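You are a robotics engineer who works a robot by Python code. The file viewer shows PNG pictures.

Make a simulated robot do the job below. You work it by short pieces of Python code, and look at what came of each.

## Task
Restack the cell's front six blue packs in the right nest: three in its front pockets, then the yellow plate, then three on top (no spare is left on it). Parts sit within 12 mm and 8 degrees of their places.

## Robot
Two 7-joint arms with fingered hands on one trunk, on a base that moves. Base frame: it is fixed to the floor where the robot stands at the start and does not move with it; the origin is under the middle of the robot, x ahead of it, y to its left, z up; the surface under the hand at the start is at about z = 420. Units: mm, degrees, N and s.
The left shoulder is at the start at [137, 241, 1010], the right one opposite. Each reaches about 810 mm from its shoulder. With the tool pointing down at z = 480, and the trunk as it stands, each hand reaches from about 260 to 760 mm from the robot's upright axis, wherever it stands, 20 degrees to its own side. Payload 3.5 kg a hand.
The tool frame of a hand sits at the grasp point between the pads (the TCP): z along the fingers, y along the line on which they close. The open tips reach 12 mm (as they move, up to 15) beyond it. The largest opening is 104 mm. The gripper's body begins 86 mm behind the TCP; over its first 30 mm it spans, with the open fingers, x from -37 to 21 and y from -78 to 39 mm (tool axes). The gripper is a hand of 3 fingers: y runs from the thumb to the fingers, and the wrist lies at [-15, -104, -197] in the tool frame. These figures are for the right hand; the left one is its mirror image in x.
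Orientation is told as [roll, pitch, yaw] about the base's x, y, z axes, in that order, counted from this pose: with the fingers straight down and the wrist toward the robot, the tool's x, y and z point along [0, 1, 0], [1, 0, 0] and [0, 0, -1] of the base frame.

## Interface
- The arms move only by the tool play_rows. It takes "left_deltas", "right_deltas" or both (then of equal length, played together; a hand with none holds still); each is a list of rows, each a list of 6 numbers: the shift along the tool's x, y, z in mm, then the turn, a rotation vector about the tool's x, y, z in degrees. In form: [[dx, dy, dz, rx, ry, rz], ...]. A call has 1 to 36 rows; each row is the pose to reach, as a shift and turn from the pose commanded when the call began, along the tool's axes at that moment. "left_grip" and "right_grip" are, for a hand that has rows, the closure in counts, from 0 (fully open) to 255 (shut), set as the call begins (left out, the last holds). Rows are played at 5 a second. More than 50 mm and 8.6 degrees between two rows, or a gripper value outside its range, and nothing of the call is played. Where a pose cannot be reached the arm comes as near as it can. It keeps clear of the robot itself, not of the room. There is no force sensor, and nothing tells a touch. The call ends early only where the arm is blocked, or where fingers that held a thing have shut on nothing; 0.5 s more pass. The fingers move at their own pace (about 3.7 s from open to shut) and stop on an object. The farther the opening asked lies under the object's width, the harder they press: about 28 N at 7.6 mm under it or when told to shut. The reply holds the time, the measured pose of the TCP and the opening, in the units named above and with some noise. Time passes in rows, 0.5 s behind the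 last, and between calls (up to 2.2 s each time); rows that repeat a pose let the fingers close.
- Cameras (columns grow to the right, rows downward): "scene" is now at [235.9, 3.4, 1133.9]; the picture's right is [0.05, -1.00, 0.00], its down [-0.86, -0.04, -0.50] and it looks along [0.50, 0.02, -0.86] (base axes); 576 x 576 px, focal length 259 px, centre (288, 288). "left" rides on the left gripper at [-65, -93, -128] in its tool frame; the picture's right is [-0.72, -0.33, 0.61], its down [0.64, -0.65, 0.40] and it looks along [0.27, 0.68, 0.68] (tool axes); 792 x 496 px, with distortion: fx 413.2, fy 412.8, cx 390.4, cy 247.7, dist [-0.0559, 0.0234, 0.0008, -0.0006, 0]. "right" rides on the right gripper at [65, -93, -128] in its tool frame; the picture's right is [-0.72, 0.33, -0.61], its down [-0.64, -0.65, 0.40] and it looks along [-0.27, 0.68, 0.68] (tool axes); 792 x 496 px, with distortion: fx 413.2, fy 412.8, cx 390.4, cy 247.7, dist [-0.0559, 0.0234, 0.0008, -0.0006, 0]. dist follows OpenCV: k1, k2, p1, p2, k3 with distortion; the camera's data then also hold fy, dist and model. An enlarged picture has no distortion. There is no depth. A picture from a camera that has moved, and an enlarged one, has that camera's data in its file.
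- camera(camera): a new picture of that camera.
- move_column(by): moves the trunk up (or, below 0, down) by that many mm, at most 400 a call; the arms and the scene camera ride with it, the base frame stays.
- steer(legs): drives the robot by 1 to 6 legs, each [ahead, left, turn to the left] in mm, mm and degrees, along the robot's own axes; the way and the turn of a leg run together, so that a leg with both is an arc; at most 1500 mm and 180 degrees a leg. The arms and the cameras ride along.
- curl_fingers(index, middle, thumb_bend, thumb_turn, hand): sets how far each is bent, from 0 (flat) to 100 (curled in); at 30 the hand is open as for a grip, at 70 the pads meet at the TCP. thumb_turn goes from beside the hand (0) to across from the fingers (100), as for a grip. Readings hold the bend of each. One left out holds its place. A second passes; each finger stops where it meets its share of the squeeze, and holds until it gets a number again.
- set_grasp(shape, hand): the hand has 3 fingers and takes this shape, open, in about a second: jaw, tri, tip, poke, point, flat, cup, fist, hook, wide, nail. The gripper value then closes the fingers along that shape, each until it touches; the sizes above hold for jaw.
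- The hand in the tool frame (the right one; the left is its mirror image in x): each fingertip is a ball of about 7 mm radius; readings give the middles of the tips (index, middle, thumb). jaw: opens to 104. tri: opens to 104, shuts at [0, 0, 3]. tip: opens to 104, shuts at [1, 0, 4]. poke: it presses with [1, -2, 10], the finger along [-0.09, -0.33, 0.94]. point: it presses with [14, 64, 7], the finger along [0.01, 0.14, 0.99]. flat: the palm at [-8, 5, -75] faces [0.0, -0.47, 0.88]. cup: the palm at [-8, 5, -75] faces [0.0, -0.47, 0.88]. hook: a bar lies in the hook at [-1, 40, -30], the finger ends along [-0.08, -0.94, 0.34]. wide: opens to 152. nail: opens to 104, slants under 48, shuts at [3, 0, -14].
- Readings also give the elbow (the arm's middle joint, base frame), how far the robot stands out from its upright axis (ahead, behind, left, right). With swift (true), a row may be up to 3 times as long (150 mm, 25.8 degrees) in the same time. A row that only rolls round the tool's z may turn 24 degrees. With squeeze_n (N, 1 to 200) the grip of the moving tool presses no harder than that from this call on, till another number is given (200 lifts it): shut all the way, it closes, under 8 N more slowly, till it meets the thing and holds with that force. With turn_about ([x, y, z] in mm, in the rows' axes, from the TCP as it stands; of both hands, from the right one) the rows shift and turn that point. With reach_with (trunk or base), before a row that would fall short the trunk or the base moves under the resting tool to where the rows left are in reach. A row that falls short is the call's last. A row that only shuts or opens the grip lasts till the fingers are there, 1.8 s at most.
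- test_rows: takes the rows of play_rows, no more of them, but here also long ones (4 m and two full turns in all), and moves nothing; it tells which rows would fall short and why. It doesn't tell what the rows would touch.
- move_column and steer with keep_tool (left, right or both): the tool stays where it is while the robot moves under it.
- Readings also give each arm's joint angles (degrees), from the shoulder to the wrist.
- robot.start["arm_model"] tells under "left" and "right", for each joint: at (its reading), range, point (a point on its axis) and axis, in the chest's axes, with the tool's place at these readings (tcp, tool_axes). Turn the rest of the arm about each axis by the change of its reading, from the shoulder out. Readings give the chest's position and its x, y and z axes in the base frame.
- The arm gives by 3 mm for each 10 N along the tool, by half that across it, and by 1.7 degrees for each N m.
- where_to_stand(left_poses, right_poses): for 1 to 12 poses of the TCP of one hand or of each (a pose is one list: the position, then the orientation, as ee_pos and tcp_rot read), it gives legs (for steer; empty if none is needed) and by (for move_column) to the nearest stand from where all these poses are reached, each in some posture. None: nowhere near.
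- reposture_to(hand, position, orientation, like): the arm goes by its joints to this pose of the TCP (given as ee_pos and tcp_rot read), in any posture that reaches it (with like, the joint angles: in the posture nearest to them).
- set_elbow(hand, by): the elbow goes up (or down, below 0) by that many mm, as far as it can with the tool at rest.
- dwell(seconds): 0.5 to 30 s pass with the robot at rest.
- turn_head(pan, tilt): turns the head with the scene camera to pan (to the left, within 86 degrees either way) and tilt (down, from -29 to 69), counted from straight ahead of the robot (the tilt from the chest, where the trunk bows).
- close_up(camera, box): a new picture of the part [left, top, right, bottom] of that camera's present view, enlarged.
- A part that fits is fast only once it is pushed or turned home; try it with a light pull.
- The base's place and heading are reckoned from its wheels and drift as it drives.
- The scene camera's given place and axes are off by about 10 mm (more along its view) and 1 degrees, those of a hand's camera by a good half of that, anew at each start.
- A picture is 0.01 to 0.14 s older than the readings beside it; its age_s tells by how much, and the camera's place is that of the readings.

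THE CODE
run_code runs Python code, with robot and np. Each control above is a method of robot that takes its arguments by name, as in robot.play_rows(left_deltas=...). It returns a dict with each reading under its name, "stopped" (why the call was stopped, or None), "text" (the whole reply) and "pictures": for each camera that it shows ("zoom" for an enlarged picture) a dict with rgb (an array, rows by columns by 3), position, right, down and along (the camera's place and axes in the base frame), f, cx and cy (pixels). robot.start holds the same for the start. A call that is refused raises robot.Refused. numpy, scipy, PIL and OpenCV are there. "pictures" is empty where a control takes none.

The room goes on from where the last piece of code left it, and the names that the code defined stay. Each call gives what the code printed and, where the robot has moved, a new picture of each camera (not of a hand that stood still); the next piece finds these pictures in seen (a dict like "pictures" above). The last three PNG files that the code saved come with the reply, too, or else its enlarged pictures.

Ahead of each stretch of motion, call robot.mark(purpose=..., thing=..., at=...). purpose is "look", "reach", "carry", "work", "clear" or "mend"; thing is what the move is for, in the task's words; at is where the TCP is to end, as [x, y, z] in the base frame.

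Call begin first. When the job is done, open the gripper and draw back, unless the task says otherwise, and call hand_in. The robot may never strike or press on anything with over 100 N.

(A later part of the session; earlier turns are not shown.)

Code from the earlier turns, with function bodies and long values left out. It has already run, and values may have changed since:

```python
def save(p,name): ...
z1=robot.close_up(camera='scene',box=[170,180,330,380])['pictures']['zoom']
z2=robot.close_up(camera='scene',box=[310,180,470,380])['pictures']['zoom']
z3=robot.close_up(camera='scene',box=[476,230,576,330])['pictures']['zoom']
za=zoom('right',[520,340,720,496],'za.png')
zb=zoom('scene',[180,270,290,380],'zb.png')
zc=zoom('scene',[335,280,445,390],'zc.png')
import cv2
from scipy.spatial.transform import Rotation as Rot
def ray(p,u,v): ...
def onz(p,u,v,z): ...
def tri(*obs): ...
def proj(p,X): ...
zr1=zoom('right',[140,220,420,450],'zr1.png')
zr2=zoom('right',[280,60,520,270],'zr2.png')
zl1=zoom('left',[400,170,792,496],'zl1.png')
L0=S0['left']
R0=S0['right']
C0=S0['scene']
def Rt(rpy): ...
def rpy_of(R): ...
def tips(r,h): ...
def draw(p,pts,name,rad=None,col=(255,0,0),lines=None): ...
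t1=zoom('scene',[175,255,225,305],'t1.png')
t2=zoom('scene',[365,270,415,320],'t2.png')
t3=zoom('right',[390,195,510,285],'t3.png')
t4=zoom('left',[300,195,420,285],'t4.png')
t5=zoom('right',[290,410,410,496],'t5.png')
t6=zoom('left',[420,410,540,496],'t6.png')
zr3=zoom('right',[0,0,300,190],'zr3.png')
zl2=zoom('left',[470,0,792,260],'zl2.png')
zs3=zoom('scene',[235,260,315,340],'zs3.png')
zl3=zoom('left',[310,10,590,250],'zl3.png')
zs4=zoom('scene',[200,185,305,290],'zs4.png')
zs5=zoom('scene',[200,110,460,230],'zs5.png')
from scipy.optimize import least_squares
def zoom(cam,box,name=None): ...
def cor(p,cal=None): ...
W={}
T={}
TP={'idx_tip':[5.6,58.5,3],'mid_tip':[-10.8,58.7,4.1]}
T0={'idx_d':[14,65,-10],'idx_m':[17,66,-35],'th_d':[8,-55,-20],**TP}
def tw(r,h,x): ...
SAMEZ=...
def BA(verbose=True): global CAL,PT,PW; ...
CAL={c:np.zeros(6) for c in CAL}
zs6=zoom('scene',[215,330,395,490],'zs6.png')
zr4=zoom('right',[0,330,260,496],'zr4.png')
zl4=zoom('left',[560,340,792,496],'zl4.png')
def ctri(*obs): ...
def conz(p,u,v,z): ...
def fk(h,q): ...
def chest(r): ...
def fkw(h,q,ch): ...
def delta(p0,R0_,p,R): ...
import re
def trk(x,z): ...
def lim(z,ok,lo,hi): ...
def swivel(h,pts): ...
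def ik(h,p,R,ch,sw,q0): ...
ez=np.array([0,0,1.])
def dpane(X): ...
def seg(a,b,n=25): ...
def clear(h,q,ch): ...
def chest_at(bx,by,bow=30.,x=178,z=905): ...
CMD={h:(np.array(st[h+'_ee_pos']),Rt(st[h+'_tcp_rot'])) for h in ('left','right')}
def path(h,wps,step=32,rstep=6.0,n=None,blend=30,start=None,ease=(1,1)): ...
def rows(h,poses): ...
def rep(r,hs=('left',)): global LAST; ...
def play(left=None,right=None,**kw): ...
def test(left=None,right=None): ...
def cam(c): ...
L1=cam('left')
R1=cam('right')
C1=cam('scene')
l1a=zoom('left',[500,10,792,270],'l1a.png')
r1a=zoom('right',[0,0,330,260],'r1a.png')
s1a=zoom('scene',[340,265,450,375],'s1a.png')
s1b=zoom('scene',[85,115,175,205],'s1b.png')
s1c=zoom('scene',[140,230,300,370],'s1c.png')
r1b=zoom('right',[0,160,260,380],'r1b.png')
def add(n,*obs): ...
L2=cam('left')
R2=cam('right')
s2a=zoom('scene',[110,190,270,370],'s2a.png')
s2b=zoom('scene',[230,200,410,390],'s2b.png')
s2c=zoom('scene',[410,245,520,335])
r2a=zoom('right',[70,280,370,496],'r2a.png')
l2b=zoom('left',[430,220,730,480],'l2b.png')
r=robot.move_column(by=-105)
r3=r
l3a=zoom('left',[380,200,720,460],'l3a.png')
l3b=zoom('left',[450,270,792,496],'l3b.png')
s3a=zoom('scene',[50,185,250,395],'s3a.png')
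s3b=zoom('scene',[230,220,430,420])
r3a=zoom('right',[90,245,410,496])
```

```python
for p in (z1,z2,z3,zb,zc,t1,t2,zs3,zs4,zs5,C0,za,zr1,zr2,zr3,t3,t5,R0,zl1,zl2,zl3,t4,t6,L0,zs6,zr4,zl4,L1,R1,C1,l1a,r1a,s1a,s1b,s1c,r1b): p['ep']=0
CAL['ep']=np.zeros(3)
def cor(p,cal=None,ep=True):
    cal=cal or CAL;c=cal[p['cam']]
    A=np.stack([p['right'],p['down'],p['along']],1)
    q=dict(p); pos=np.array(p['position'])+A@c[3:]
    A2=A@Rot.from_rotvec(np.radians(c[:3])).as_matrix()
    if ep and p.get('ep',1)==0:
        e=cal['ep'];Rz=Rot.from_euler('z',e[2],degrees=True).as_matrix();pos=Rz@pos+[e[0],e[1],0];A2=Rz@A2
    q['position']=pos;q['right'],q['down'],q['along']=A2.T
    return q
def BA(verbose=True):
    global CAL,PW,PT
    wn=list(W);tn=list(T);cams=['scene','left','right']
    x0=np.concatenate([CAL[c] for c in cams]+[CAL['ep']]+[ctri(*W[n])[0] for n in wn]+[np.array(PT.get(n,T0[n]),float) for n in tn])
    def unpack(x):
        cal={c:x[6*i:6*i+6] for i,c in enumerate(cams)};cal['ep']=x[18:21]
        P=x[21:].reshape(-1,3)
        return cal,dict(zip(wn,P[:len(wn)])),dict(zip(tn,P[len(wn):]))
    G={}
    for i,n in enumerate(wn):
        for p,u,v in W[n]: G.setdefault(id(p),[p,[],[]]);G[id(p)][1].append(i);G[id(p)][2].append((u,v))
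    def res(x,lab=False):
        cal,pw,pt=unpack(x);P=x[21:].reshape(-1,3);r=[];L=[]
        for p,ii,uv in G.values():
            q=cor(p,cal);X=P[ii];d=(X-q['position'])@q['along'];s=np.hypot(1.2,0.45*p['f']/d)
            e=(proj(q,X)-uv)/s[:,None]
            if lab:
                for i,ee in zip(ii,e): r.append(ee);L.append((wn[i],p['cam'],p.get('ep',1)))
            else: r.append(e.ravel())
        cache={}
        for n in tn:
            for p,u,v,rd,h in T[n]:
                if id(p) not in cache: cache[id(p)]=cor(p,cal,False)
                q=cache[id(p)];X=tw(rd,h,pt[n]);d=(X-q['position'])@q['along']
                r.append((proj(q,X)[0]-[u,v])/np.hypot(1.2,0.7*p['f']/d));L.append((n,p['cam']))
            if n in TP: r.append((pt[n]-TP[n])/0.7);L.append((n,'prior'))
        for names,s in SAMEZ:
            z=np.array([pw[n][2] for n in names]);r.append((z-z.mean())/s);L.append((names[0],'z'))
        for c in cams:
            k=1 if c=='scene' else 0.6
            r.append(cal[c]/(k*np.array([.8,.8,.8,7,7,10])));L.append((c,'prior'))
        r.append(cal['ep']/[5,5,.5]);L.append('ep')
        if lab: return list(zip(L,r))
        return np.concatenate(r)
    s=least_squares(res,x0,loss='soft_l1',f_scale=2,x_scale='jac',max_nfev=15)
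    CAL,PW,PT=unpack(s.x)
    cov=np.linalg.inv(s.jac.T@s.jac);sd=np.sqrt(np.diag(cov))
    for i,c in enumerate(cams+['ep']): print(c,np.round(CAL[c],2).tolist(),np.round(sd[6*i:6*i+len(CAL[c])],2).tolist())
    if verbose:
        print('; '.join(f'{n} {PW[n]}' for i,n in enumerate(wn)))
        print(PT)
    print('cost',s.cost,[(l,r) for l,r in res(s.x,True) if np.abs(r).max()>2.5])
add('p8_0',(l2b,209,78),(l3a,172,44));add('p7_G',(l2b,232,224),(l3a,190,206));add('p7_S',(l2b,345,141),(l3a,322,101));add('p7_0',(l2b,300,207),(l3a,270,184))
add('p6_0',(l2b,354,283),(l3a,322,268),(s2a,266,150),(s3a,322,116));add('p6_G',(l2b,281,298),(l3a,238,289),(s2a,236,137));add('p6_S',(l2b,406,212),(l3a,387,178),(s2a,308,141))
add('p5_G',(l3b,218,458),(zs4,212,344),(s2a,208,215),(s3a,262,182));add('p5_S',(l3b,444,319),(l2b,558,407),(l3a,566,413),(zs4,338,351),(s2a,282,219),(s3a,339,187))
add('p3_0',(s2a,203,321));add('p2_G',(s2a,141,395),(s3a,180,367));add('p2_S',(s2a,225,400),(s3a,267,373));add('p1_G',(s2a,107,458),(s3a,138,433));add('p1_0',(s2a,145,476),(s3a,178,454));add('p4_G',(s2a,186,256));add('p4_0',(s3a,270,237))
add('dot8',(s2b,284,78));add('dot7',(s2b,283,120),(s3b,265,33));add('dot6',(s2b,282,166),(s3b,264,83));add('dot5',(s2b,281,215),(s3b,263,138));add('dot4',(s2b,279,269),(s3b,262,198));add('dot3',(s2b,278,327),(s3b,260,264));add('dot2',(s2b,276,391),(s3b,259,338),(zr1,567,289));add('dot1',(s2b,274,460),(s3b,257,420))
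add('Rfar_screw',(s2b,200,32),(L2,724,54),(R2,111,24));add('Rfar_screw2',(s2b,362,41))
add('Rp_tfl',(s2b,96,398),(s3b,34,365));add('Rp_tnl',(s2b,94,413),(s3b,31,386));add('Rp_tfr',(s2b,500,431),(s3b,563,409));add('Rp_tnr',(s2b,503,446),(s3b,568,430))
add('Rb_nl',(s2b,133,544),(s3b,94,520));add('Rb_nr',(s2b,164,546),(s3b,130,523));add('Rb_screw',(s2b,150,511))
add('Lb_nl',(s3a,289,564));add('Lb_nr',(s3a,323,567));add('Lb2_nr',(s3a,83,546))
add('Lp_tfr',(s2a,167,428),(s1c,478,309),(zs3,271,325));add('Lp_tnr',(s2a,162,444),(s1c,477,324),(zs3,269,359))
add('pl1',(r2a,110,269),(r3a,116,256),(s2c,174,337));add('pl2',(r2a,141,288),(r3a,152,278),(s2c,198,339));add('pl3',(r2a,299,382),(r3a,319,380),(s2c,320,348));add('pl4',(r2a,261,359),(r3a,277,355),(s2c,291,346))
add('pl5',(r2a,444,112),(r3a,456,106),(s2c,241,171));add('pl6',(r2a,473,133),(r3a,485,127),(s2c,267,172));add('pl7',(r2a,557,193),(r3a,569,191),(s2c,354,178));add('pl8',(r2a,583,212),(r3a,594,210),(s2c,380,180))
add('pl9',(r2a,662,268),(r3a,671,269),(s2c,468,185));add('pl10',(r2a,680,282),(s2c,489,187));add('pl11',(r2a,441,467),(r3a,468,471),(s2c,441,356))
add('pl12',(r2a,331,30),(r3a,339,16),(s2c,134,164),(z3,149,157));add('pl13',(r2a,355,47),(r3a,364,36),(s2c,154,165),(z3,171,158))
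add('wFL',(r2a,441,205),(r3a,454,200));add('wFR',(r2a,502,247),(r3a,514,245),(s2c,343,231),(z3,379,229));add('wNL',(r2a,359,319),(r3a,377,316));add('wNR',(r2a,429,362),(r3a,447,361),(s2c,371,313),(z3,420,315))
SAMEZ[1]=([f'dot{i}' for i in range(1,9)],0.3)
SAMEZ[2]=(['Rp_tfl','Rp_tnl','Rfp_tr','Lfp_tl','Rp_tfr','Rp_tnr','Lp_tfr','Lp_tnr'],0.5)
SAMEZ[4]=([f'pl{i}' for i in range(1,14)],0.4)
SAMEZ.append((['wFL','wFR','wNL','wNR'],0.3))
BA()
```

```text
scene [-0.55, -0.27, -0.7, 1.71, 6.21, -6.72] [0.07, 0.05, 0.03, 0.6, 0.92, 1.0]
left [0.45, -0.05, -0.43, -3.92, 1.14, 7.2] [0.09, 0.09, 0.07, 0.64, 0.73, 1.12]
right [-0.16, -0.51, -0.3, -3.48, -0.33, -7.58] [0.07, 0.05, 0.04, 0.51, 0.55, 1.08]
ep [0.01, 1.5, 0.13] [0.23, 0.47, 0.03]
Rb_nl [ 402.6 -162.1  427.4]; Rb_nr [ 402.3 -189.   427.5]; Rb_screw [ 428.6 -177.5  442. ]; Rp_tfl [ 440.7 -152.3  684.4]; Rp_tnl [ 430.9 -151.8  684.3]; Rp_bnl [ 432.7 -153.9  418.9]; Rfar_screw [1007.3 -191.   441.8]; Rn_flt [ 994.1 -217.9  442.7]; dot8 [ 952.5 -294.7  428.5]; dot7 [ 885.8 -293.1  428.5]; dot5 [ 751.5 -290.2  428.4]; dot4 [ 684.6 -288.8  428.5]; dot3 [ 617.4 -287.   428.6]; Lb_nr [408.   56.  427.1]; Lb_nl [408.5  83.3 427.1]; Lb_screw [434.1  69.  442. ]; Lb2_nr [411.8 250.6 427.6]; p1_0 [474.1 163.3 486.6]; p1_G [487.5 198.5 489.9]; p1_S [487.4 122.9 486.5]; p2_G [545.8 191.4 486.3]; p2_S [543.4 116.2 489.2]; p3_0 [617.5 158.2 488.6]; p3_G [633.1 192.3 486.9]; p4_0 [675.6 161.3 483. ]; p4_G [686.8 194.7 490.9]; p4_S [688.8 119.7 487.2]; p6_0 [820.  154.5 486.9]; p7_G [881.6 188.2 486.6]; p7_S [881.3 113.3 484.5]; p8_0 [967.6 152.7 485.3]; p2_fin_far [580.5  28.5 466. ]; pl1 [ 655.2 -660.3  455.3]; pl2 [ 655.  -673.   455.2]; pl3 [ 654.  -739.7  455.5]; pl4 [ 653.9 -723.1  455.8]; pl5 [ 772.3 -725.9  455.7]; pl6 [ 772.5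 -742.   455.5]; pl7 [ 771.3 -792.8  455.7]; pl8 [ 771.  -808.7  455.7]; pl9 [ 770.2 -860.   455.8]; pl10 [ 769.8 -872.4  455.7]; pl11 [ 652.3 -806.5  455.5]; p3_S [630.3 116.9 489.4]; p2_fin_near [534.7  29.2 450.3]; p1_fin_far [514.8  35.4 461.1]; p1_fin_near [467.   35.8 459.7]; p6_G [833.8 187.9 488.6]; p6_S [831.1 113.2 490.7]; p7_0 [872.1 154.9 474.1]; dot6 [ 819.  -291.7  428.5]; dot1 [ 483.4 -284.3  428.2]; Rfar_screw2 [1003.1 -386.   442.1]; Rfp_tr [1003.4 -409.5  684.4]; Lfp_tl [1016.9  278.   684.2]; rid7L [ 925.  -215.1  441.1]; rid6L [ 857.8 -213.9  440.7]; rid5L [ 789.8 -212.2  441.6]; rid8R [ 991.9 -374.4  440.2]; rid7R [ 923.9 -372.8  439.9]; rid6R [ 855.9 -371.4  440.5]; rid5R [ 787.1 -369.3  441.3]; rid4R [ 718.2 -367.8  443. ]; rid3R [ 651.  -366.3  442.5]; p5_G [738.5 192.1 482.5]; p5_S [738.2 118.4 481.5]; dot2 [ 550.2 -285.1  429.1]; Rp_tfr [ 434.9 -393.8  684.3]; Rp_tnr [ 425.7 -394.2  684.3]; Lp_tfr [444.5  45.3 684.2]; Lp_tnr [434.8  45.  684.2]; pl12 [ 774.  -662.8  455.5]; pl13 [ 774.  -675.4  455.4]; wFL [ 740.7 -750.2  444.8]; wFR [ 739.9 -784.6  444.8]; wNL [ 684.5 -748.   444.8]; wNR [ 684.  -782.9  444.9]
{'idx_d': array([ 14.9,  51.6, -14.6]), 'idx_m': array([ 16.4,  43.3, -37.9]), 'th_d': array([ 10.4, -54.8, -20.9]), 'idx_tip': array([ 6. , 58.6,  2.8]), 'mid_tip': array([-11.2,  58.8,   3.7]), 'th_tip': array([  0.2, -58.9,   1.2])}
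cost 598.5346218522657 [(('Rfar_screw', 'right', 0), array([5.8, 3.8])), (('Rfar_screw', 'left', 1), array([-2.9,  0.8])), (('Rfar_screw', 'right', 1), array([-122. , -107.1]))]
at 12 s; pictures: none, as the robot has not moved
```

```python
W['Rfar_screw']=[o for o in W['Rfar_screw'] if o[0] is not R2];add('Rfar_screw2',(R2,111,24))
BA()
D=np.array([PW[f'dot{i}'] for i in range(1,9)])
cf=np.polyfit(np.arange(8),D,1);PITCH=np.linalg.norm(cf[0]);YAW=float(np.degrees(np.arctan2(cf[0][1],cf[0][0])));DOT1=cf[1]
ex=np.array([np.cos(np.radians(YAW)),np.sin(np.radians(YAW)),0]);ey=np.array([-ex[1],ex[0],0]);EM=np.stack([ex,ey,ez],1)
O=np.array([DOT1[0],DOT1[1],0])
def N(a,b,z): return O+ex*a+ey*b+ez*z
def toN(X): return (np.array(X)-O)@EM
print(PITCH,YAW,DOT1)
for n in PW:
    if n[:2] in ('Rp','Lp') or re.match(r'p\d',n): print(n,toN(PW[n]))
```

```text
scene [-0.58, -0.36, -0.7, 2.16, 5.9, -5.7] [0.07, 0.05, 0.03, 0.58, 0.91, 0.98]
left [0.32, -0.06, -0.29, -4.53, 0.95, 8.26] [0.09, 0.09, 0.07, 0.63, 0.7, 1.1]
right [-0.07, -0.6, -0.27, -3.57, 0.22, -5.52] [0.06, 0.05, 0.04, 0.5, 0.54, 1.06]
ep [-0.38, 3.37, 0.09] [0.23, 0.46, 0.02]
Rb_nl [ 403.8 -161.   421.5]; Rb_nr [ 403.6 -188.2  421.5]; Rb_screw [ 427.6 -174.9  446. ]; Rp_tfl [ 442.1 -151.4  681. ]; Rp_tnl [ 432.3 -151.   680.9]; Rp_bnl [ 432.5 -151.7  420. ]; Rfar_screw [1000.4 -187.5  446. ]; Rn_flt [ 994.6 -216.   441.1]; dot8 [ 954.1 -293.   425.8]; dot7 [ 887.3 -291.5  425.8]; dot5 [ 752.6 -288.7  425.8]; dot4 [ 685.5 -287.2  425.9]; dot3 [ 618.5 -285.6  425.8]; Lb_nr [408.8  58.3 421.4]; Lb_nl [409.5  85.9 421.4]; Lb_screw [432.9  72.2 445.9]; Lb2_nr [413.  255.3 421.7]; p1_0 [475.7 166.6 482. ]; p1_G [489.4 202.2 485. ]; p1_S [488.  125.5 484.6]; p2_G [548.1 195.  481.7]; p2_S [545.2 118.9 485.2]; p3_0 [619.9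 161.2 484.6]; p3_G [632.9 194.7 486.5]; p4_0 [678.  164.2 479.3]; p4_G [689.7 197.9 486.8]; p4_S [688.9 122.2 486.2]; p6_0 [821.  156.6 484.7]; p7_G [882.8 190.4 484.4]; p7_S [882.4 115.3 482.2]; p8_0 [969.3 154.7 482.8]; p2_fin_far [581.7  30.7 463.4]; pl1 [ 656.7 -660.4  451.3]; pl2 [ 656.6 -673.1  451.3]; pl3 [ 655.6 -740.2  451.4]; pl4 [ 655.5 -723.6  451.7]; pl5 [ 774.6 -726.3  451.6]; pl6 [ 774.8 -742.4  451.4]; pl7 [ 773.6 -793.5  451.6]; pl8 [ 773.3 -809.4  451.5]; pl9 [ 772.5 -861.   451.6]; pl10 [ 772.  -873.3  451.6]; pl11 [ 653.9 -807.3  451.3]; p3_S [631.6 119.3 487.1]; p2_fin_near [535.8  31.5 447.5]; p1_fin_far [515.8  37.6 458.3]; p1_fin_near [467.5  38.2 457.4]; p6_G [834.9 190.1 486.4]; p6_S [832.1 115.1 488.5]; p7_0 [873.1 157.  472. ]; dot6 [ 820.2 -290.   425.8]; dot1 [ 484.1 -283.   425.8]; Rfar_screw2 [ 997.4 -383.6  446.2]; Rfp_tr [1007.1 -408.2  681.2]; Lfp_tl [1021.3  279.8  680.9]; rid7L [ 925.8 -213.1  439.1]; rid6L [ 858.6 -211.9  438.7]; rid5L [ 790.5 -210.2  439.5]; rid8R [ 992.6 -372.6  438.2]; rid7R [ 924.8 -371.   437.8]; rid6R [ 856.7 -369.7  438.3]; rid5R [ 787.8 -367.6  439.1]; rid4R [ 718.8 -366.   440.7]; rid3R [ 651.5 -364.6  440.1]; p5_G [739.4 194.2 480.6]; p5_S [738.6 119.9 480.4]; dot2 [ 551.6 -284.4  425.8]; Rp_tfr [ 436.4 -394.7  680.9]; Rp_tnr [ 427.1 -395.1  680.9]; Lp_tfr [446.   47.4 680.8]; Lp_tnr [436.2  47.1 680.9]; pl12 [ 776.1 -662.8  451.5]; pl13 [ 776.1 -675.5  451.3]; wFL [ 742.9 -750.7  440.3]; wFR [ 742.1 -785.5  440.3]; wNL [ 686.3 -748.5  440.3]; wNR [ 685.9 -783.7  440.4]
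{'idx_d': array([ 14.8,  51.7, -14.3]), 'idx_m': array([ 16.4,  43.6, -37.2]), 'th_d': array([  9.8, -54. , -20.1]), 'idx_tip': array([ 6. , 58.6,  2.9]), 'mid_tip': array([-11.2,  58.8,   3.8]), 'th_tip': array([  0.1, -58.9,   1.2])}
cost 90.34355824082643 []
67.16295996448089 -1.2192558604060921 [ 484.2 -282.9  425.9]
Rp_tfl [-44.9 130.6 681. ]
Rp_tnl [-54.7 130.8 680.9]
Rp_bnl [-54.5 130.1 420. ]
p1_0 [-18.1 449.3 482. ]
p1_G [ -5.1 485.2 485. ]
p1_S [ -5.  408.4 484.6]
p2_G [ 53.7 479.1 481.7]
p2_S [ 52.4 403.  485.2]
p3_0 [126.2 446.9 484.6]
p3_G [138.5 480.7 486.5]
p4_0 [184.3 451.1 479.3]
p4_G [195.2 485.1 486.8]
p4_S [196.  409.4 486.2]
p6_0 [327.4 446.6 484.7]
p7_G [388.4 481.7 484.4]
p7_S [389.6 406.6 482.2]
p8_0 [475.6 447.9 482.8]
p2_fin_far [ 90.7 315.6 463.4]
p3_S [138.8 405.2 487.1]
p2_fin_near [ 44.9 315.4 447.5]
p1_fin_far [ 24.8 321.1 458.3]
p1_fin_near [-23.6 320.7 457.4]
p6_G [340.5 480.4 486.4]
p6_S [339.3 405.3 488.5]
p7_0 [379.4 448.1 472. ]
p5_G [245.  482.4 480.6]
p5_S [245.8 408.2 480.4]
Rp_tfr [ -45.5 -112.8  680.9]
Rp_tnr [ -54.7 -113.4  680.9]
Lp_tfr [-45.2 329.5 680.8]
Lp_tnr [-55.  328.9 680.9]
at 12 s; pictures: none, as the robot has not moved
```

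```python
PANES=[(N(-50,9,550.5),np.array([5,123,130.5])),(N(-50,451,550.5),np.array([5,123,130.5]))]
def blobs(p):
    im=np.asarray(p['rgb']).astype(np.uint8);g=im[...,0]
    m=(g>135).astype(np.uint8);n,lab,stt,cen=cv2.connectedComponentsWithStats(m,connectivity=4)
    q=cor(p);out=[]
    for i in range(1,n):
        u,v=cen[i];X=onz(q,u,v,480);s=p['f']/((X-q['position'])@q['along']);dpx=3.2*s
        a=stt[i,4];w,h=stt[i,2],stt[i,3]
        if a<max(3,0.15*dpx**2) or a>1.6*dpx**2 or max(w,h)>1.7*dpx+1 or a<0.5*w*h: continue
        r_=int(dpx*0.9+2);x0,y0=int(u),int(v)
        if x0<r_ or y0<r_ or x0+r_>=g.shape[1] or y0+r_>=g.shape[0]: continue
        pa=im[y0-r_:y0+r_+1,x0-r_:x0+r_+1].reshape(-1,3).astype(int)
        if np.mean(pa[:,2]-pa[:,0]>35)<0.45: continue
        out.append((u,v))
    return np.array(out).reshape(-1,2)
def ringpts(c,R,n=90):
    t=np.linspace(0,2*np.pi,n,endpoint=False)
    return N(*c)+R*(np.cos(t)[:,None]*ex+np.sin(t)[:,None]*ez),np.cos(t)[:,None]*ex+np.sin(t)[:,None]*ez
def hit(q,u,v,packs,R=31.):
    o,d=ray(q,u,v);o=toN(o);d=d@EM;best=None
    for k,(a,b,z) in packs.items():
        oo=np.array([o[0]-a,o[2]-z]);dd=d[[0,2]];A=dd@dd;B=oo@dd;Cc=oo@oo-R*R;di=B*B-A*Cc
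        if di<0: continue
        t=(-B-np.sqrt(di))/A;X=o+t*d
        if abs(X[1]-b)>112: continue
        if best is None or t<best[0]: best=(t,k,X,np.sqrt(di/A)/R)
    return best
def fitpacks(views,packs,R=None,tol=9):
    obs={}
    for p in views:
        q=cor(p)
        for u,v in blobs(p):
            h=hit(q,u,v,packs)
            if h is None or h[3]<0.35: continue
            db=h[2][1]-packs[h[1]][1]
            if abs(abs(db)-89)<tol:
                o,d=ray(q,u,v);obs.setdefault((h[1],int(np.sign(db))),[]).append((toN(o),d@EM,id(p)))
    out={}
    th=np.linspace(-0.6,np.pi+0.6,1400)
    for key in sorted(obs):
        ob=obs[key];a,b,z=packs[key[0]]
        Os=np.array([o for o,d,_ in ob]);Ds=np.array([d for o,d,_ in ob])
        def f(x):
            P=np.stack([x[0]+x[3]*np.cos(th),x[1]+0*th,x[2]+x[3]*np.sin(th)],1)
            V=P[None]-Os[:,None];Pp=V-(V*Ds[:,None]).sum(2)[...,None]*Ds[:,None]
            j=np.linalg.norm(Pp,axis=2).argmin(1);tt=np.stack([-np.sin(th[j]),0*j,np.cos(th[j])],1)
            nn=np.cross(tt,Ds);nn/=np.linalg.norm(nn,axis=1)[:,None]
            return np.concatenate([(Pp[np.arange(len(j)),j]*nn).sum(1)/0.3,[(x[0]-a)/4,(x[2]-z)/3,(x[3]-(R or 31))/(0.1 if R else 1.5)]])
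        s=least_squares(f,[a,b+89*key[1],z,R or 31],loss='soft_l1',diff_step=None)
        sd=np.sqrt(np.diag(np.linalg.pinv(s.jac.T@s.jac)))
        out[key]=s.x;print(key,len(ob),len({i for _,_,i in ob}),s.x,sd,round(float(np.median(np.abs(s.fun))*0.3),2))
    return out
PK={k:(67.16*(k-1),445,456.5) for k in range(1,9)}
RG=fitpacks([l3a,l3b,l2b,l1a,s3a,s2a,zs4,zb,zs3,zl1,zl2,zl3,zr3],PK)
```

```text
(1, -1) 56 7 [  0.9 352.1 456.8  31.2] [0.2 0.1 0.8 0.7] 0.14
(1, 1) 30 4 [  1.3 540.6 457.6  30.4] [0.4 0.3 1.  0.9] 0.19
(2, -1) 8 3 [ 72.2 353.5 444.6  30.7] [1.  0.3 1.7 1.5] 0.15
(2, 1) 32 4 [ 68.1 534.9 457.1  30.7] [0.3 0.3 0.8 0.6] 0.19
(3, -1) 61 8 [135.5 348.6 457.3  30.9] [0.4 0.1 0.9 0.8] 0.11
(3, 1) 36 5 [134.2 536.6 457.   31.1] [0.3 0.2 0.9 0.8] 0.09
(4, -1) 65 9 [202.4 352.7 456.3  31.4] [0.4 0.1 1.  0.9] 0.15
(4, 1) 46 6 [202.5 541.2 456.9  30.6] [0.4 0.1 0.8 0.7] 0.1
(5, -1) 82 9 [269.6 351.7 456.2  31.6] [0.4 0.  1.  0.9] 0.14
(5, 1) 41 6 [269.7 540.4 456.8  30.5] [0.4 0.2 0.8 0.7] 0.19
(6, -1) 68 9 [337.3 348.8 453.9  33.7] [0.7 0.1 1.7 1.6] 0.18
(6, 1) 54 8 [336.8 537.3 456.3  31.2] [0.3 0.1 0.7 0.7] 0.11
(7, -1) 56 9 [404.1 350.2 457.   30.6] [0.6 0.1 1.  1. ] 0.14
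(7, 1) 56 7 [404.2 538.5 455.9  31.2] [0.5 0.1 0.9 0.9] 0.17
(8, -1) 43 7 [471.9 350.3 455.8  31.7] [0.7 0.1 1.2 1.2] 0.12
(8, 1) 47 7 [472.7 538.6 454.5  32.9] [0.9 0.1 1.4 1.4] 0.14
at 12 s; pictures: none, as the robot has not moved
```

```python
PK={1:(1.1,446.3,456.8),2:(68.1,440.8,456.8),3:(135,442.6,456.8),4:(202.4,447,456.7),5:(269.6,446,456.6),6:(336.9,443,456.6),7:(404.1,444.3,456.5),8:(472,444.5,456.5)}
CH=chest(r3)
for h in ('left','right'): CMD[h]=(np.array(r3[h+'_ee_pos']),Rt(r3[h+'_tcp_rot']))
qn=np.array(r3['left_joint angles'])
for z in (560,520,470):
    for sw in (-80,-50,-30,-16,0,30):
        q,e,es=ik('left',N(336.9,441.5,z),Rt([0,0,YAW]),CH,sw,qn)
        print(z,sw,q.round(),round(e,1),round(es),fkw('left',q,CH)[2][3].round(),list(clear('left',q,CH).values())[:2])
```

```text
560 -80 [ 71.  17.   3.  59.  18. -68. -13.] 0.0 0 [456. 109. 715.] [-15, -10]
560 -50 [ 74.  31. -24.  59.  38. -61.   2.] 0.0 0 [447. 164. 739.] [8, 13]
560 -30 [ 81.  38. -46.  59.  50. -54.  10.] 0.0 0 [448. 192. 770.] [39, 42]
560 -16 [ 88.  42. -63.  59.  59. -48.  16.] 0.0 0 [451. 205. 795.] [64, 67]
560 0 [ 98.  45. -84.  59.  69. -41.  21.] 0.0 0 [459. 212. 827.] [96, 98]
560 30 [ 117.   41. -123.   59.   91.  -26.   26.] 0.0 0 [479. 201. 884.] [154, 154]
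520 -80 [ 70.  16.   3.  53.  19. -61. -15.] 0.0 0 [454. 105. 710.] [-20, -15]
520 -50 [ 73.  29. -25.  53.  38. -55.  -1.] 0.0 0 [447. 154. 731.] [0, 4]
520 -30 [ 79.  36. -46.  53.  50. -48.   8.] 0.0 0 [450. 179. 757.] [26, 29]
520 -16 [ 85.  39. -63.  53.  59. -43.  13.] 0.0 0 [454. 190. 779.] [48, 50]
520 0 [ 94.  41. -82.  53.  69. -36.  18.] 0.0 0 [462. 197. 806.] [76, 77]
520 30 [ 110.   39. -120.   53.   92.  -23.   23.] 0.0 0 [483. 189. 855.] [127, 127]
470 -80 [ 72.  15.   3.  41.  20. -51. -19.] 0.0 0 [459. 101. 714.] [-15, -10]
470 -50 [ 74.  25. -26.  41.  40. -45.  -6.] 0.0 0 [455. 136. 729.] [-2, 2]
470 -30 [ 78.  30. -47.  41.  53. -40.   1.] 0.0 0 [458. 155. 747.] [16, 19]
470 -16 [ 83.  33. -63.  41.  63. -36.   6.] 0.0 0 [463. 163. 762.] [32, 34]
470 0 [ 89.  35. -82.  41.  74. -30.   9.] 0.0 0 [470. 169. 780.] [52, 54]
470 30 [ 101.   33. -117.   41.  102.  -20.   10.] 0.0 0 [488. 164. 814.] [89, 91]
at 12 s; pictures: none, as the robot has not moved
```

```python
tgt=N(336.9,441.5,560)
q2,e,es=ik('left',tgt,Rt([0,0,YAW]),CH,32,qn)
ok=True
for s in np.linspace(0,1,6):
    q=qn+(q2-qn)*s;p,R,pts,_=fkw('left',q,CH);print('  ',p.round(),rpy_of(R).round(),pts[3].round(),min(clear('left',q,CH).values()));ok&=p[2]>540
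if ok:
    robot.mark(purpose='reach',thing='blue pack',at=N(336.9,441.5,480).tolist())
    r=robot.reposture_to(hand='left',position=tgt.tolist(),orientation=[0,0,YAW],like=q2.tolist())
    CMD['left']=(tgt,Rt([0,0,YAW]));rep(r,['left','right'])
```

```text
[775. 157. 647.] [ 0. -0. -1.] [405. 259. 825.] 98
   [782. 123. 610.] [-3.  3. -4.] [424. 247. 831.] 101
   [787. 104. 581.] [-5.  4. -6.] [442. 234. 840.] 108
   [795. 102. 561.] [-5.  5. -5.] [457. 222. 853.] 121
   [809. 119. 552.] [-3.  3. -4.] [470. 210. 869.] 137
   [830. 151. 560.] [ 0.  0. -1.] [480. 199. 887.] 157
t 14.1 stopped None chest [217.7, -219.6, 911.9] base [46.4, -222.3, 0.1]
left [829.0, 150.4, 559.8] [0.1, 0.0, -1.1] err [-1.4 -0.9 -0.2] w 103.6 bend [30.0, 30.0, 30.0, 97.0] tips [[-5.6, 57.4, 3.3], [11.2, 59.0, 4.0], [0.1, -58.7, 0.8]]
   q [115.3, 41.9, -119.4, 59.4, 87.9, -27.4, 26.1] elbow [478.6, 202.3, 879.0] sw 27 {'upper': 149, 'fore': 148, 'wrist': 229, 'hand': 239, 'cam': 250, 'thumb': 310}
right [691.3, -740.5, 645.2] [0.1, 0.1, -1.3] err [ 1.1 -0.1 -1.4] w 103.6 bend [30.0, 30.0, 30.0, 97.0] tips [[5.6, 58.5, 2.6], [-10.4, 58.5, 4.2], [0.4, -58.5, 2.3]]
   q [56.4, 73.0, -24.2, 87.2, 71.0, -58.0, 6.4] elbow [305.8, -746.5, 829.5] sw -14 {'upper': 247, 'fore': 351, 'wrist': 361, 'hand': 368, 'cam': 299, 'thumb': 380}
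at 14 s; pictures: scene, left
```

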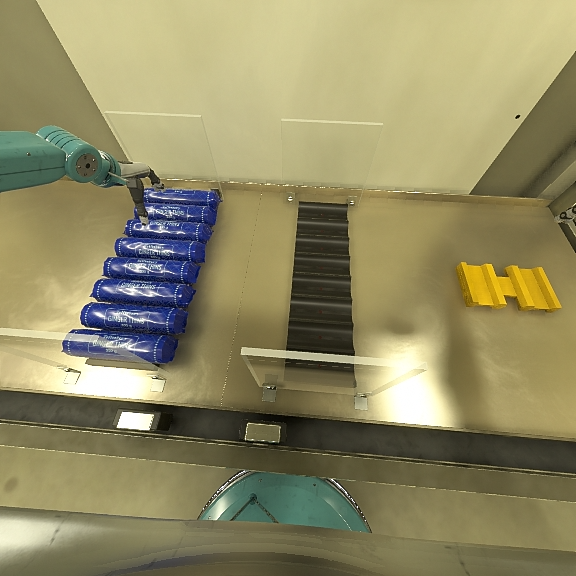

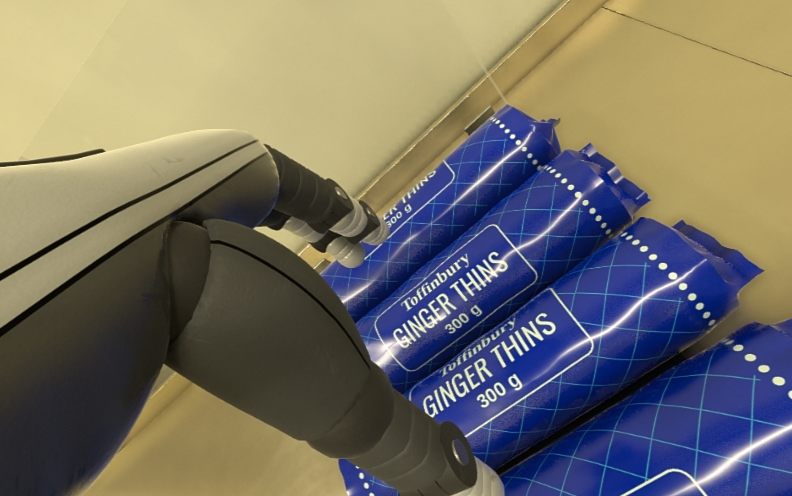

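```python
l4a=zoom('left',[480,100,792,400])
robot.mark(purpose='reach',thing='blue pack',at=N(336.9,441.5,480).tolist())
r=play(path('left',[(N(337.9,442,503),None)],n=8),left_grip=124)
print(toN(r['left_ee_pos']),toN(tips(r,'left')))
L5=cam('left');l5a=zoom('left',[480,50,792,350])
_=fitpacks([l4a,l5a,l3a,l2b],PK,R=31)
s5a=zoom('scene',[125,175,205,255])
l5b=zoom('left',[310,210,570,470])
draw(cor(s5a),tips(r,'left'),'a.png',7);draw(cor(l5b),tips(r,'left'),'b.png',7);
```

```text
t 16.2 stopped None chest [217.5, -219.6, 912.0] base [46.4, -222.3, 0.1]
left [831.5, 150.9, 502.0] [0.1, -0.1, -1.2] err [ 0.  -0.9 -1. ] w 52.6 bend [50.0, 50.0, 50.0, 100.0] tips [[-6.5, 33.2, 3.9], [10.8, 34.6, 4.3], [-0.1, -34.5, 3.0]]
   q [105.5, 37.3, -115.4, 49.2, 91.1, -22.9, 19.9] elbow [482.1, 181.2, 833.2] sw 27 {'upper': 109, 'fore': 110, 'wrist': 220, 'hand': 230, 'cam': 250, 'thumb': 310}
[338.  441.1 502. ] [[371.2 434.6 498.1]
 [372.6 451.9 497.8]
 [303.5 441.  498.9]]
(4, -1) 4 1 [202.9 352.6 456.7  31. ] [2.9 0.4 3.  0.1] 0.01
(5, -1) 29 4 [269.2 351.9 460.1  31. ] [0.9 0.3 2.4 0.1] 0.07
(5, 1) 3 1 [269.7 540.4 456.6  31. ] [1.8 1.3 3.  0.1] 0.01
(6, -1) 38 4 [334.7 349.2 460.7  31. ] [0.8 0.2 1.5 0.1] 0.17
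(6, 1) 12 2 [337.5 538.3 454.7  31. ] [0.7 0.6 1.3 0.1] 0.04
(7, -1) 28 4 [402.3 350.5 460.2  31. ] [1.4 0.2 1.9 0.1] 0.25
(7, 1) 18 2 [405.8 539.7 454.1  31. ] [0.9 0.6 1.4 0.1] 0.09
(8, -1) 15 3 [465.4 350.8 459.1  31. ] [4.1 0.5 2.8 0.1] 0.32
(8, 1) 12 2 [473.7 539.8 454.   31. ] [1.4 0.8 1.8 0.1] 0.12
at 16 s; pictures: scene, left, a.png, b.png
```

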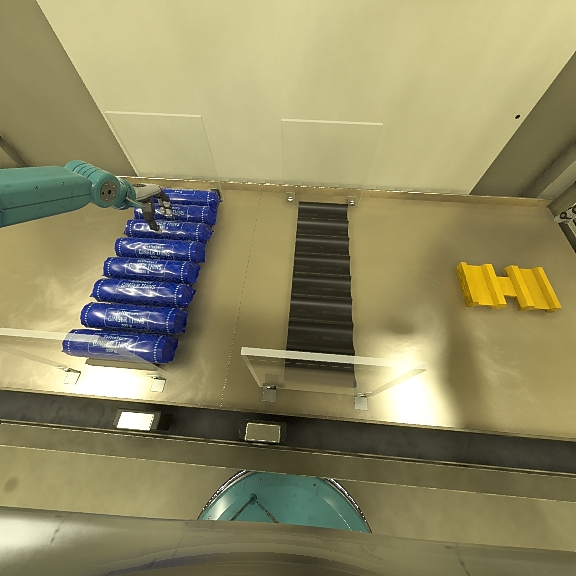

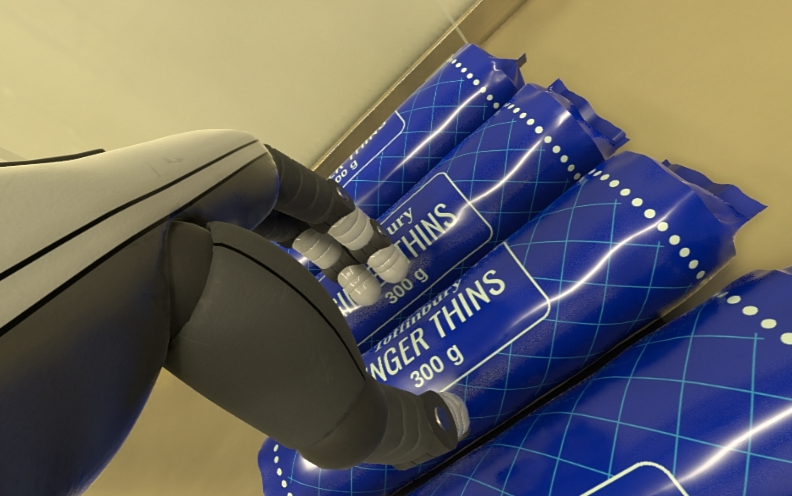

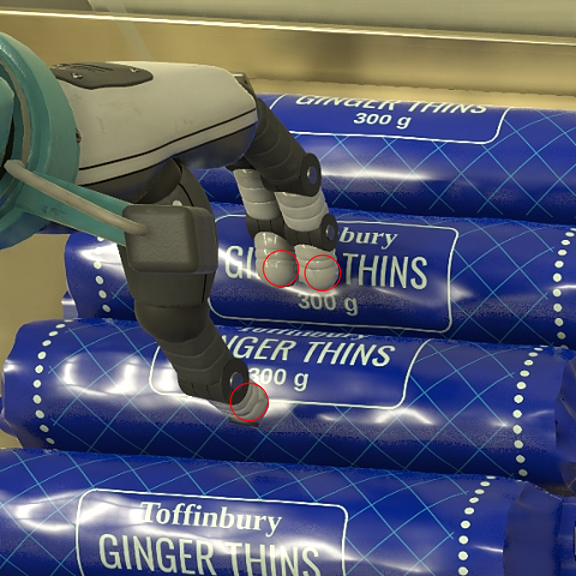

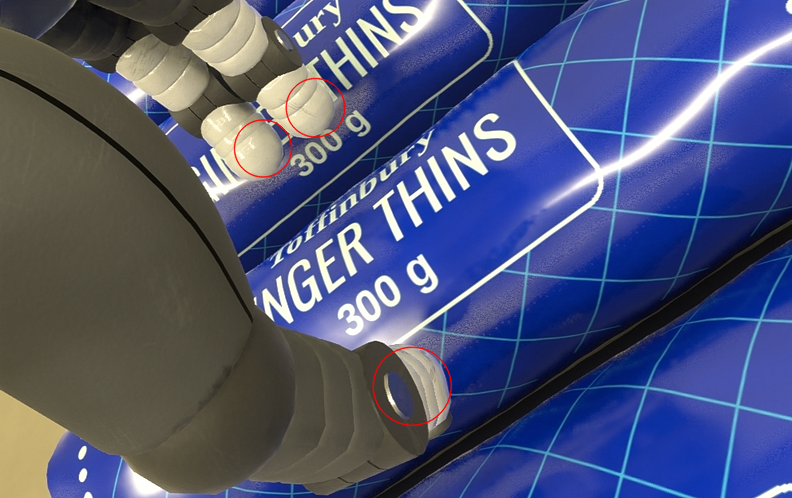

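```python
r5=r
add('p6_0',(l5b,378,300),(s5a,277,377));add('p6_S',(l5b,494,134),(s5a,388,354));add('p7_S',(s5a,420,272));add('p7_0',(s5a,320,302),(l5b,322,151))
T['idx_d'].append((s5a,330,232,r5,'left')) if False else None
T['idx_d50']=[(s5a,330,232,r5,'left'),(l5b,284,41,r5,'left')];T0['idx_d50']=[15,36,-15]
T['th_d50']=[(s5a,235,379,r5,'left'),(l5b,399,395,r5,'left')];T0['th_d50']=[10,-40,-18]
T['mid_tip50']=[(s5a,277,269,r5,'left'),(l5b,259,150,r5,'left')];T0['mid_tip50']=TP['mid_tip50']=[-10.8,34.6,4.3]
T['idx_tip50']=[(s5a,319,272,r5,'left'),(l5b,312,108,r5,'left')];T0['idx_tip50']=TP['idx_tip50']=[6.5,33.2,3.9]
# ring dots matched across views
for key in [(5,-1),(6,-1),(7,-1),(6,1)]:
    a,b,z=PK[key[0]];bb=RG[key][1];th=np.linspace(0.2,np.pi-0.1,600)
    P=np.array([N(a+31*np.cos(t),bb,z+31*np.sin(t)) for t in th]);items=[]
    for p in [l5a,l4a,l3a,l2b,l1a,s5a,zs4,zl3]:
        q=cor(p)
        for u,v in blobs(p):
            h=hit(q,u,v,PK)
            if h is None or h[1]!=key[0] or h[3]<0.6 or abs(h[2][1]-bb)>5: continue
            items.append((31*np.arctan2(h[2][2]-z,h[2][0]-a),p,u,v))
    items.sort(key=lambda t:t[0]);cl=[[items[0]]]
    for it in items[1:]:
        if it[0]-cl[-1][-1][0]>2.2: cl.append([])
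        cl[-1].append(it)
    print(key,[[round(i[0],1) for i in c] for c in cl])
    for j,c in enumerate(cl):
        if len(c)>=3 and len({id(i[1]) for i in c})==len(c) and j%2==0: W[f'rg{key}{j}']=[i[1:] for i in c]
BA(False)
RG2=fitpacks([l4a,l5a,l3a,l3b,l2b,l1a,s3a,s5a,s2a,zs4,zb,zs3,zl1,zl2,zl3,zr3],PK,R=31)
print(PT);print([toN(PW[f'dot{i}']) for i in (1,2,3)],toN(PW['Rp_tfl']),toN(PW['Lp_tfr']))
```

```text
(5, -1) [[np.float64(27.1)], [np.float64(32.8), np.float64(33.1), np.float64(33.6), np.float64(33.9)], [np.float64(38.7), np.float64(39.1), np.float64(39.5), np.float64(39.8)], [np.float64(44.2), np.float64(44.6), np.float64(45.0), np.float64(45.1), np.float64(45.2)], [np.float64(49.6), np.float64(49.8), np.float64(49.8), np.float64(50.4), np.float64(50.7)], [np.float64(55.5), np.float64(55.6), np.float64(55.8), np.float64(56.1), np.float64(56.5)], [np.float64(61.4), np.float64(61.5), np.float64(61.5), np.float64(61.8), np.float64(62.1)], [np.float64(66.9), np.float64(67.3), np.float64(67.5), np.float64(67.8)], [np.float64(72.5), np.float64(73.0), np.float64(73.4), np.float64(73.5)], [np.float64(78.3), np.float64(78.7), np.float64(79.0), np.float64(79.4)], [np.float64(84.4), np.float64(84.7)]]
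(6, -1) [[np.float64(37.5), np.float64(38.4), np.float64(38.7)], [np.float64(42.7), np.float64(43.3), np.float64(43.9), np.float64(44.1), np.float64(44.3), np.float64(44.6)], [np.float64(48.8), np.float64(49.2), np.float64(49.8), np.float64(49.9), np.float64(50.1), np.float64(50.5)], [np.float64(54.6), np.float64(54.9), np.float64(55.4), np.float64(55.5), np.float64(55.6), np.float64(55.7), np.float64(55.9)], [np.float64(60.3), np.float64(60.9), np.float64(61.0), np.float64(61.3), np.float64(61.4)], [np.float64(66.4), np.float64(66.7), np.float64(66.8), np.float64(67.1)], [np.float64(72.0), np.float64(72.1), np.float64(72.5), np.float64(72.8), np.float64(72.9), np.float64(73.0)], [np.float64(77.6), np.float64(77.7), np.float64(78.1), np.float64(78.2), np.float64(78.5), np.float64(78.6), np.float64(78.6)], [np.float64(83.5), np.float64(83.6), np.float64(83.9), np.float64(84.5), np.float64(84.6), np.float64(84.8), np.float64(84.8)]]
(7, -1) [[np.float64(40.1), np.float64(40.6)], [np.float64(45.9), np.float64(46.4), np.float64(46.6), np.float64(46.7), np.float64(47.3)], [np.float64(50.3), np.float64(51.5), np.float64(52.0), np.float64(52.2), np.float64(52.2), np.float64(52.7)], [np.float64(56.0), np.float64(57.3), np.float64(57.5), np.float64(57.7), np.float64(57.8), np.float64(58.2)], [np.float64(61.9), np.float64(63.1), np.float64(63.3), np.float64(63.7)], [np.float64(68.0), np.float64(68.8), np.float64(69.2), np.float64(69.3), np.float64(69.4), np.float64(69.6)], [np.float64(73.9), np.float64(74.5), np.float64(74.9), np.float64(75.1), np.float64(75.1), np.float64(75.1), np.float64(75.4), np.float64(75.4)], [np.float64(79.4), np.float64(79.9), np.float64(80.4), np.float64(80.6), np.float64(80.7), np.float64(80.8), np.float64(80.9), np.float64(81.1)], [np.float64(85.3), np.float64(85.9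), np.float64(86.3), np.float64(86.7)]]
(6, 1) [[np.float64(37.5), np.float64(37.8), np.float64(38.2)], [np.float64(43.2), np.float64(43.4), np.float64(43.8), np.float64(44.0), np.float64(44.7)], [np.float64(48.9), np.float64(49.0), np.float64(49.3), np.float64(49.4), np.float64(50.0)], [np.float64(54.9), np.float64(54.9), np.float64(55.2), np.float64(55.8)], [np.float64(60.6), np.float64(60.8), np.float64(60.9), np.float64(61.6)], [np.float64(66.2), np.float64(66.7)], [np.float64(72.2), np.float64(72.2), np.float64(72.3), np.float64(72.5)], [np.float64(77.8), np.float64(77.9), np.float64(78.1), np.float64(78.2), np.float64(78.7)], [np.float64(83.1), np.float64(83.5), np.float64(83.5), np.float64(84.5)]]
scene [-0.5, -0.35, -0.68, 2.08, 6.53, -4.91] [0.06, 0.04, 0.02, 0.55, 0.81, 0.87]
left [0.41, -0.06, -0.33, -4.15, 1.32, 9.28] [0.04, 0.04, 0.04, 0.4, 0.42, 0.94]
right [-0.05, -0.57, -0.25, -3.81, 0.15, -5.01] [0.06, 0.05, 0.04, 0.46, 0.5, 0.98]
ep [-0.26, 3.28, 0.09] [0.19, 0.4, 0.02]
cost 129.11769170139095 [(('p6_0', 'scene', 1), array([-2.7,  1. ])), (('p6_S', 'scene', 1), array([-2.6,  0.6]))]
(1, -1) 56 7 [  1.5 351.9 456.6  31. ] [0.2 0.1 0.2 0.1] 0.14
(1, 1) 30 4 [  2.  540.2 456.7  31. ] [0.3 0.2 0.4 0.1] 0.17
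(2, -1) 64 8 [ 68.4 346.4 456.4  31. ] [0.3 0.1 0.2 0.1] 0.13
(2, 1) 32 4 [ 68.8 534.6 456.5  31. ] [0.2 0.2 0.4 0.1] 0.15
(3, -1) 60 8 [136.1 348.4 457.1  31. ] [0.3 0.1 0.3 0.1] 0.1
(3, 1) 36 5 [135.  536.4 456.7  31. ] [0.3 0.2 0.3 0.1] 0.1
(4, -1) 66 9 [202.7 352.6 456.6  31. ] [0.3 0.  0.2 0.1] 0.12
(4, 1) 46 6 [203.1 540.7 456.5  31. ] [0.3 0.1 0.3 0.1] 0.11
(5, -1) 97 12 [270.1 351.6 456.6  31. ] [0.3 0.  0.2 0.1] 0.11
(5, 1) 41 6 [270.2 539.8 456.4  31. ] [0.3 0.2 0.3 0.1] 0.13
(6, -1) 99 12 [336.7 348.7 456.5  31. ] [0.3 0.  0.2 0.1] 0.16
(6, 1) 63 9 [337.2 537.  456.4  31. ] [0.2 0.1 0.2 0.1] 0.1
(7, -1) 80 12 [404.8 350.  456.5  31. ] [0.3 0.  0.2 0.1] 0.16
(7, 1) 59 8 [404.7 538.2 456.   31. ] [0.2 0.1 0.2 0.1] 0.11
(8, -1) 55 9 [472.2 350.1 456.5  31. ] [0.4 0.1 0.2 0.1] 0.15
(8, 1) 46 7 [472.3 538.2 456.2  31. ] [0.3 0.1 0.3 0.1] 0.13
{'idx_d': array([ 15. ,  52. , -13.9]), 'idx_m': array([ 16.5,  43.8, -37.1]), 'th_d': array([ 10. , -53.7, -19.8]), 'idx_tip': array([ 6.2, 58.7,  3. ]), 'mid_tip': array([-11. ,  58.9,   3.9]), 'th_tip': array([  0.3, -58.9,   1.3]), 'idx_d50': array([12.7, 41.8, -9.9]), 'th_d50': array([  8.4, -43.6, -19.8]), 'mid_tip50': array([-11.2,  34.4,   4.2]), 'idx_tip50': array([ 6.2, 33.2,  3.7])}
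[array([  0.5,  -0. , 425.6]), array([ 68. ,   0. , 425.6]), array([134.9,   0.1, 425.6])] [-44.6 130.6 680.7] [-44.9 329.3 680.5]
at 16 s; pictures: none, as the robot has not moved
```

```python
PK={k:(float((RG2[k,-1][0]+RG2[k,1][0])/2),float((RG2[k,-1][1]+RG2[k,1][1])/2),456.5) for k in range(1,9)}
robot.mark(purpose='reach',thing='blue pack',at=N(337,442,476).tolist())
r=play(path('left',[(N(337.1,442.3,476.0),None)],n=5))
print(toN(r['left_ee_pos']),toN(tips(r,'left')))
s6a=zoom('scene',[125,180,205,260]);l6b=zoom('left',[310,210,570,470])
draw(cor(s6a),tips(r,'left'),'a.png',7);draw(cor(l6b),tips(r,'left'),'b.png',7);
```

```text
t 17.6 stopped None chest [218.0, -221.0, 912.0] base [46.4, -222.3, 0.1]
left [834.1, 151.8, 481.2] [0.0, -1.0, -1.3] err [ 3.4 -0.3  5.2] w 52.6 bend [50.0, 51.0, 50.0, 100.0] tips [[-6.5, 33.2, 3.9], [11.4, 32.1, 3.0], [-0.1, -34.5, 3.0]]
   q [100.8, 34.9, -112.1, 43.3, 93.8, -20.6, 14.3] elbow [482.6, 171.3, 813.9] sw 26 {'upper': 90, 'fore': 92, 'wrist': 219, 'hand': 229, 'cam': 251, 'thumb': 313}
[340.5 442.1 481.2] [[373.8 435.5 477.9]
 [372.7 453.4 478.8]
 [306.1 442.  477.6]]
at 18 s; pictures: scene, left, a.png, b.png
```

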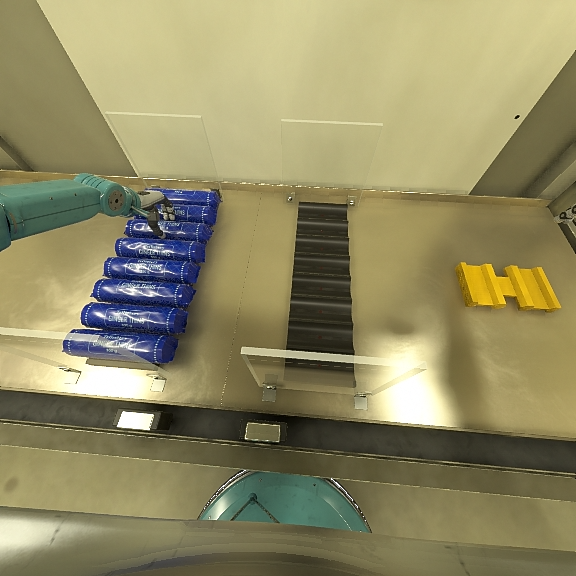

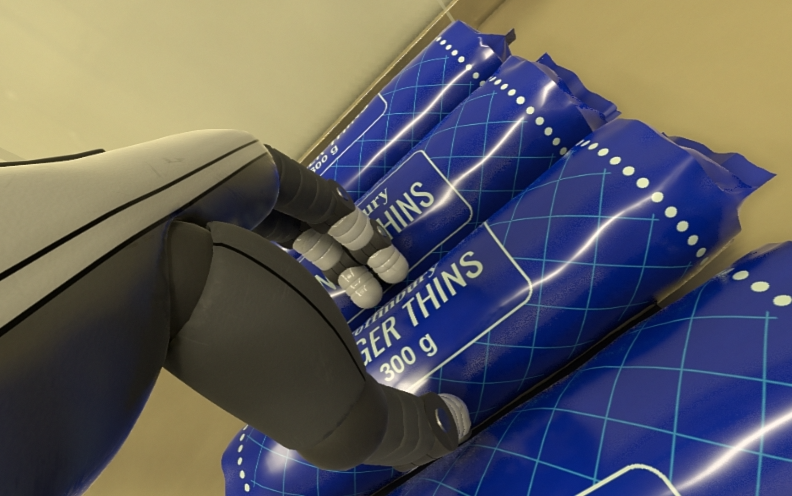

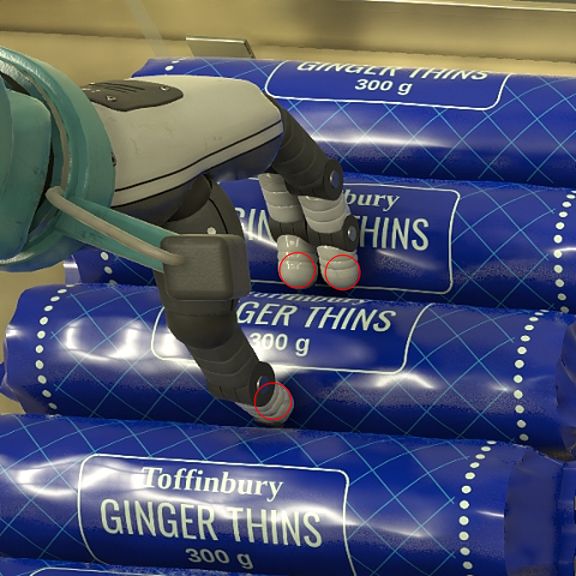

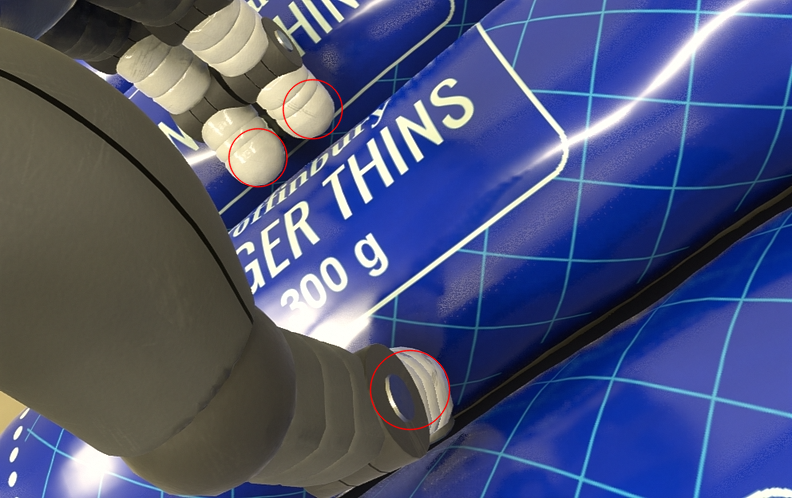

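```python
robot.mark(purpose='reach',thing='blue pack',at=N(336,442,477).tolist())
pp=path('left',[(N(336.0,442.3,476.6),[0,3.5,YAW])],n=4)
r=play(pp+[pp[-1]]*2,left_grip=255,squeeze_n=20)
print(toN(r['left_ee_pos']),toN(tips(r,'left')))
s7a=zoom('scene',[125,180,205,260]);l7b=zoom('left',[310,210,570,470])
draw(cor(s7a),tips(r,'left'),'a.png',7);draw(cor(l7b),tips(r,'left'),'b.png',7);
```

```text
t 19.2 stopped None chest [217.1, -220.6, 912.2] base [46.5, -222.3, 0.1]
left [832.1, 153.0, 480.4] [0.0, 2.7, -1.0] err [2.5 0.9 3.8] w 45.6 bend [54.0, 54.0, 51.0, 100.0] tips [[-6.1, 27.7, 4.3], [10.4, 28.4, 3.3], [-0.4, -33.1, 2.8]]
   q [99.6, 32.5, -108.0, 37.5, 99.4, -26.9, 5.9] elbow [488.1, 157.3, 807.9] sw 22 {'upper': 86, 'fore': 90, 'wrist': 229, 'hand': 239, 'cam': 257, 'thumb': 310}
[338.5 443.2 480.4] [[366.  437.2 474.8]
 [366.7 453.7 475.8]
 [305.3 442.7 479.2]]
at 19 s; pictures: scene, left, a.png, b.png
```

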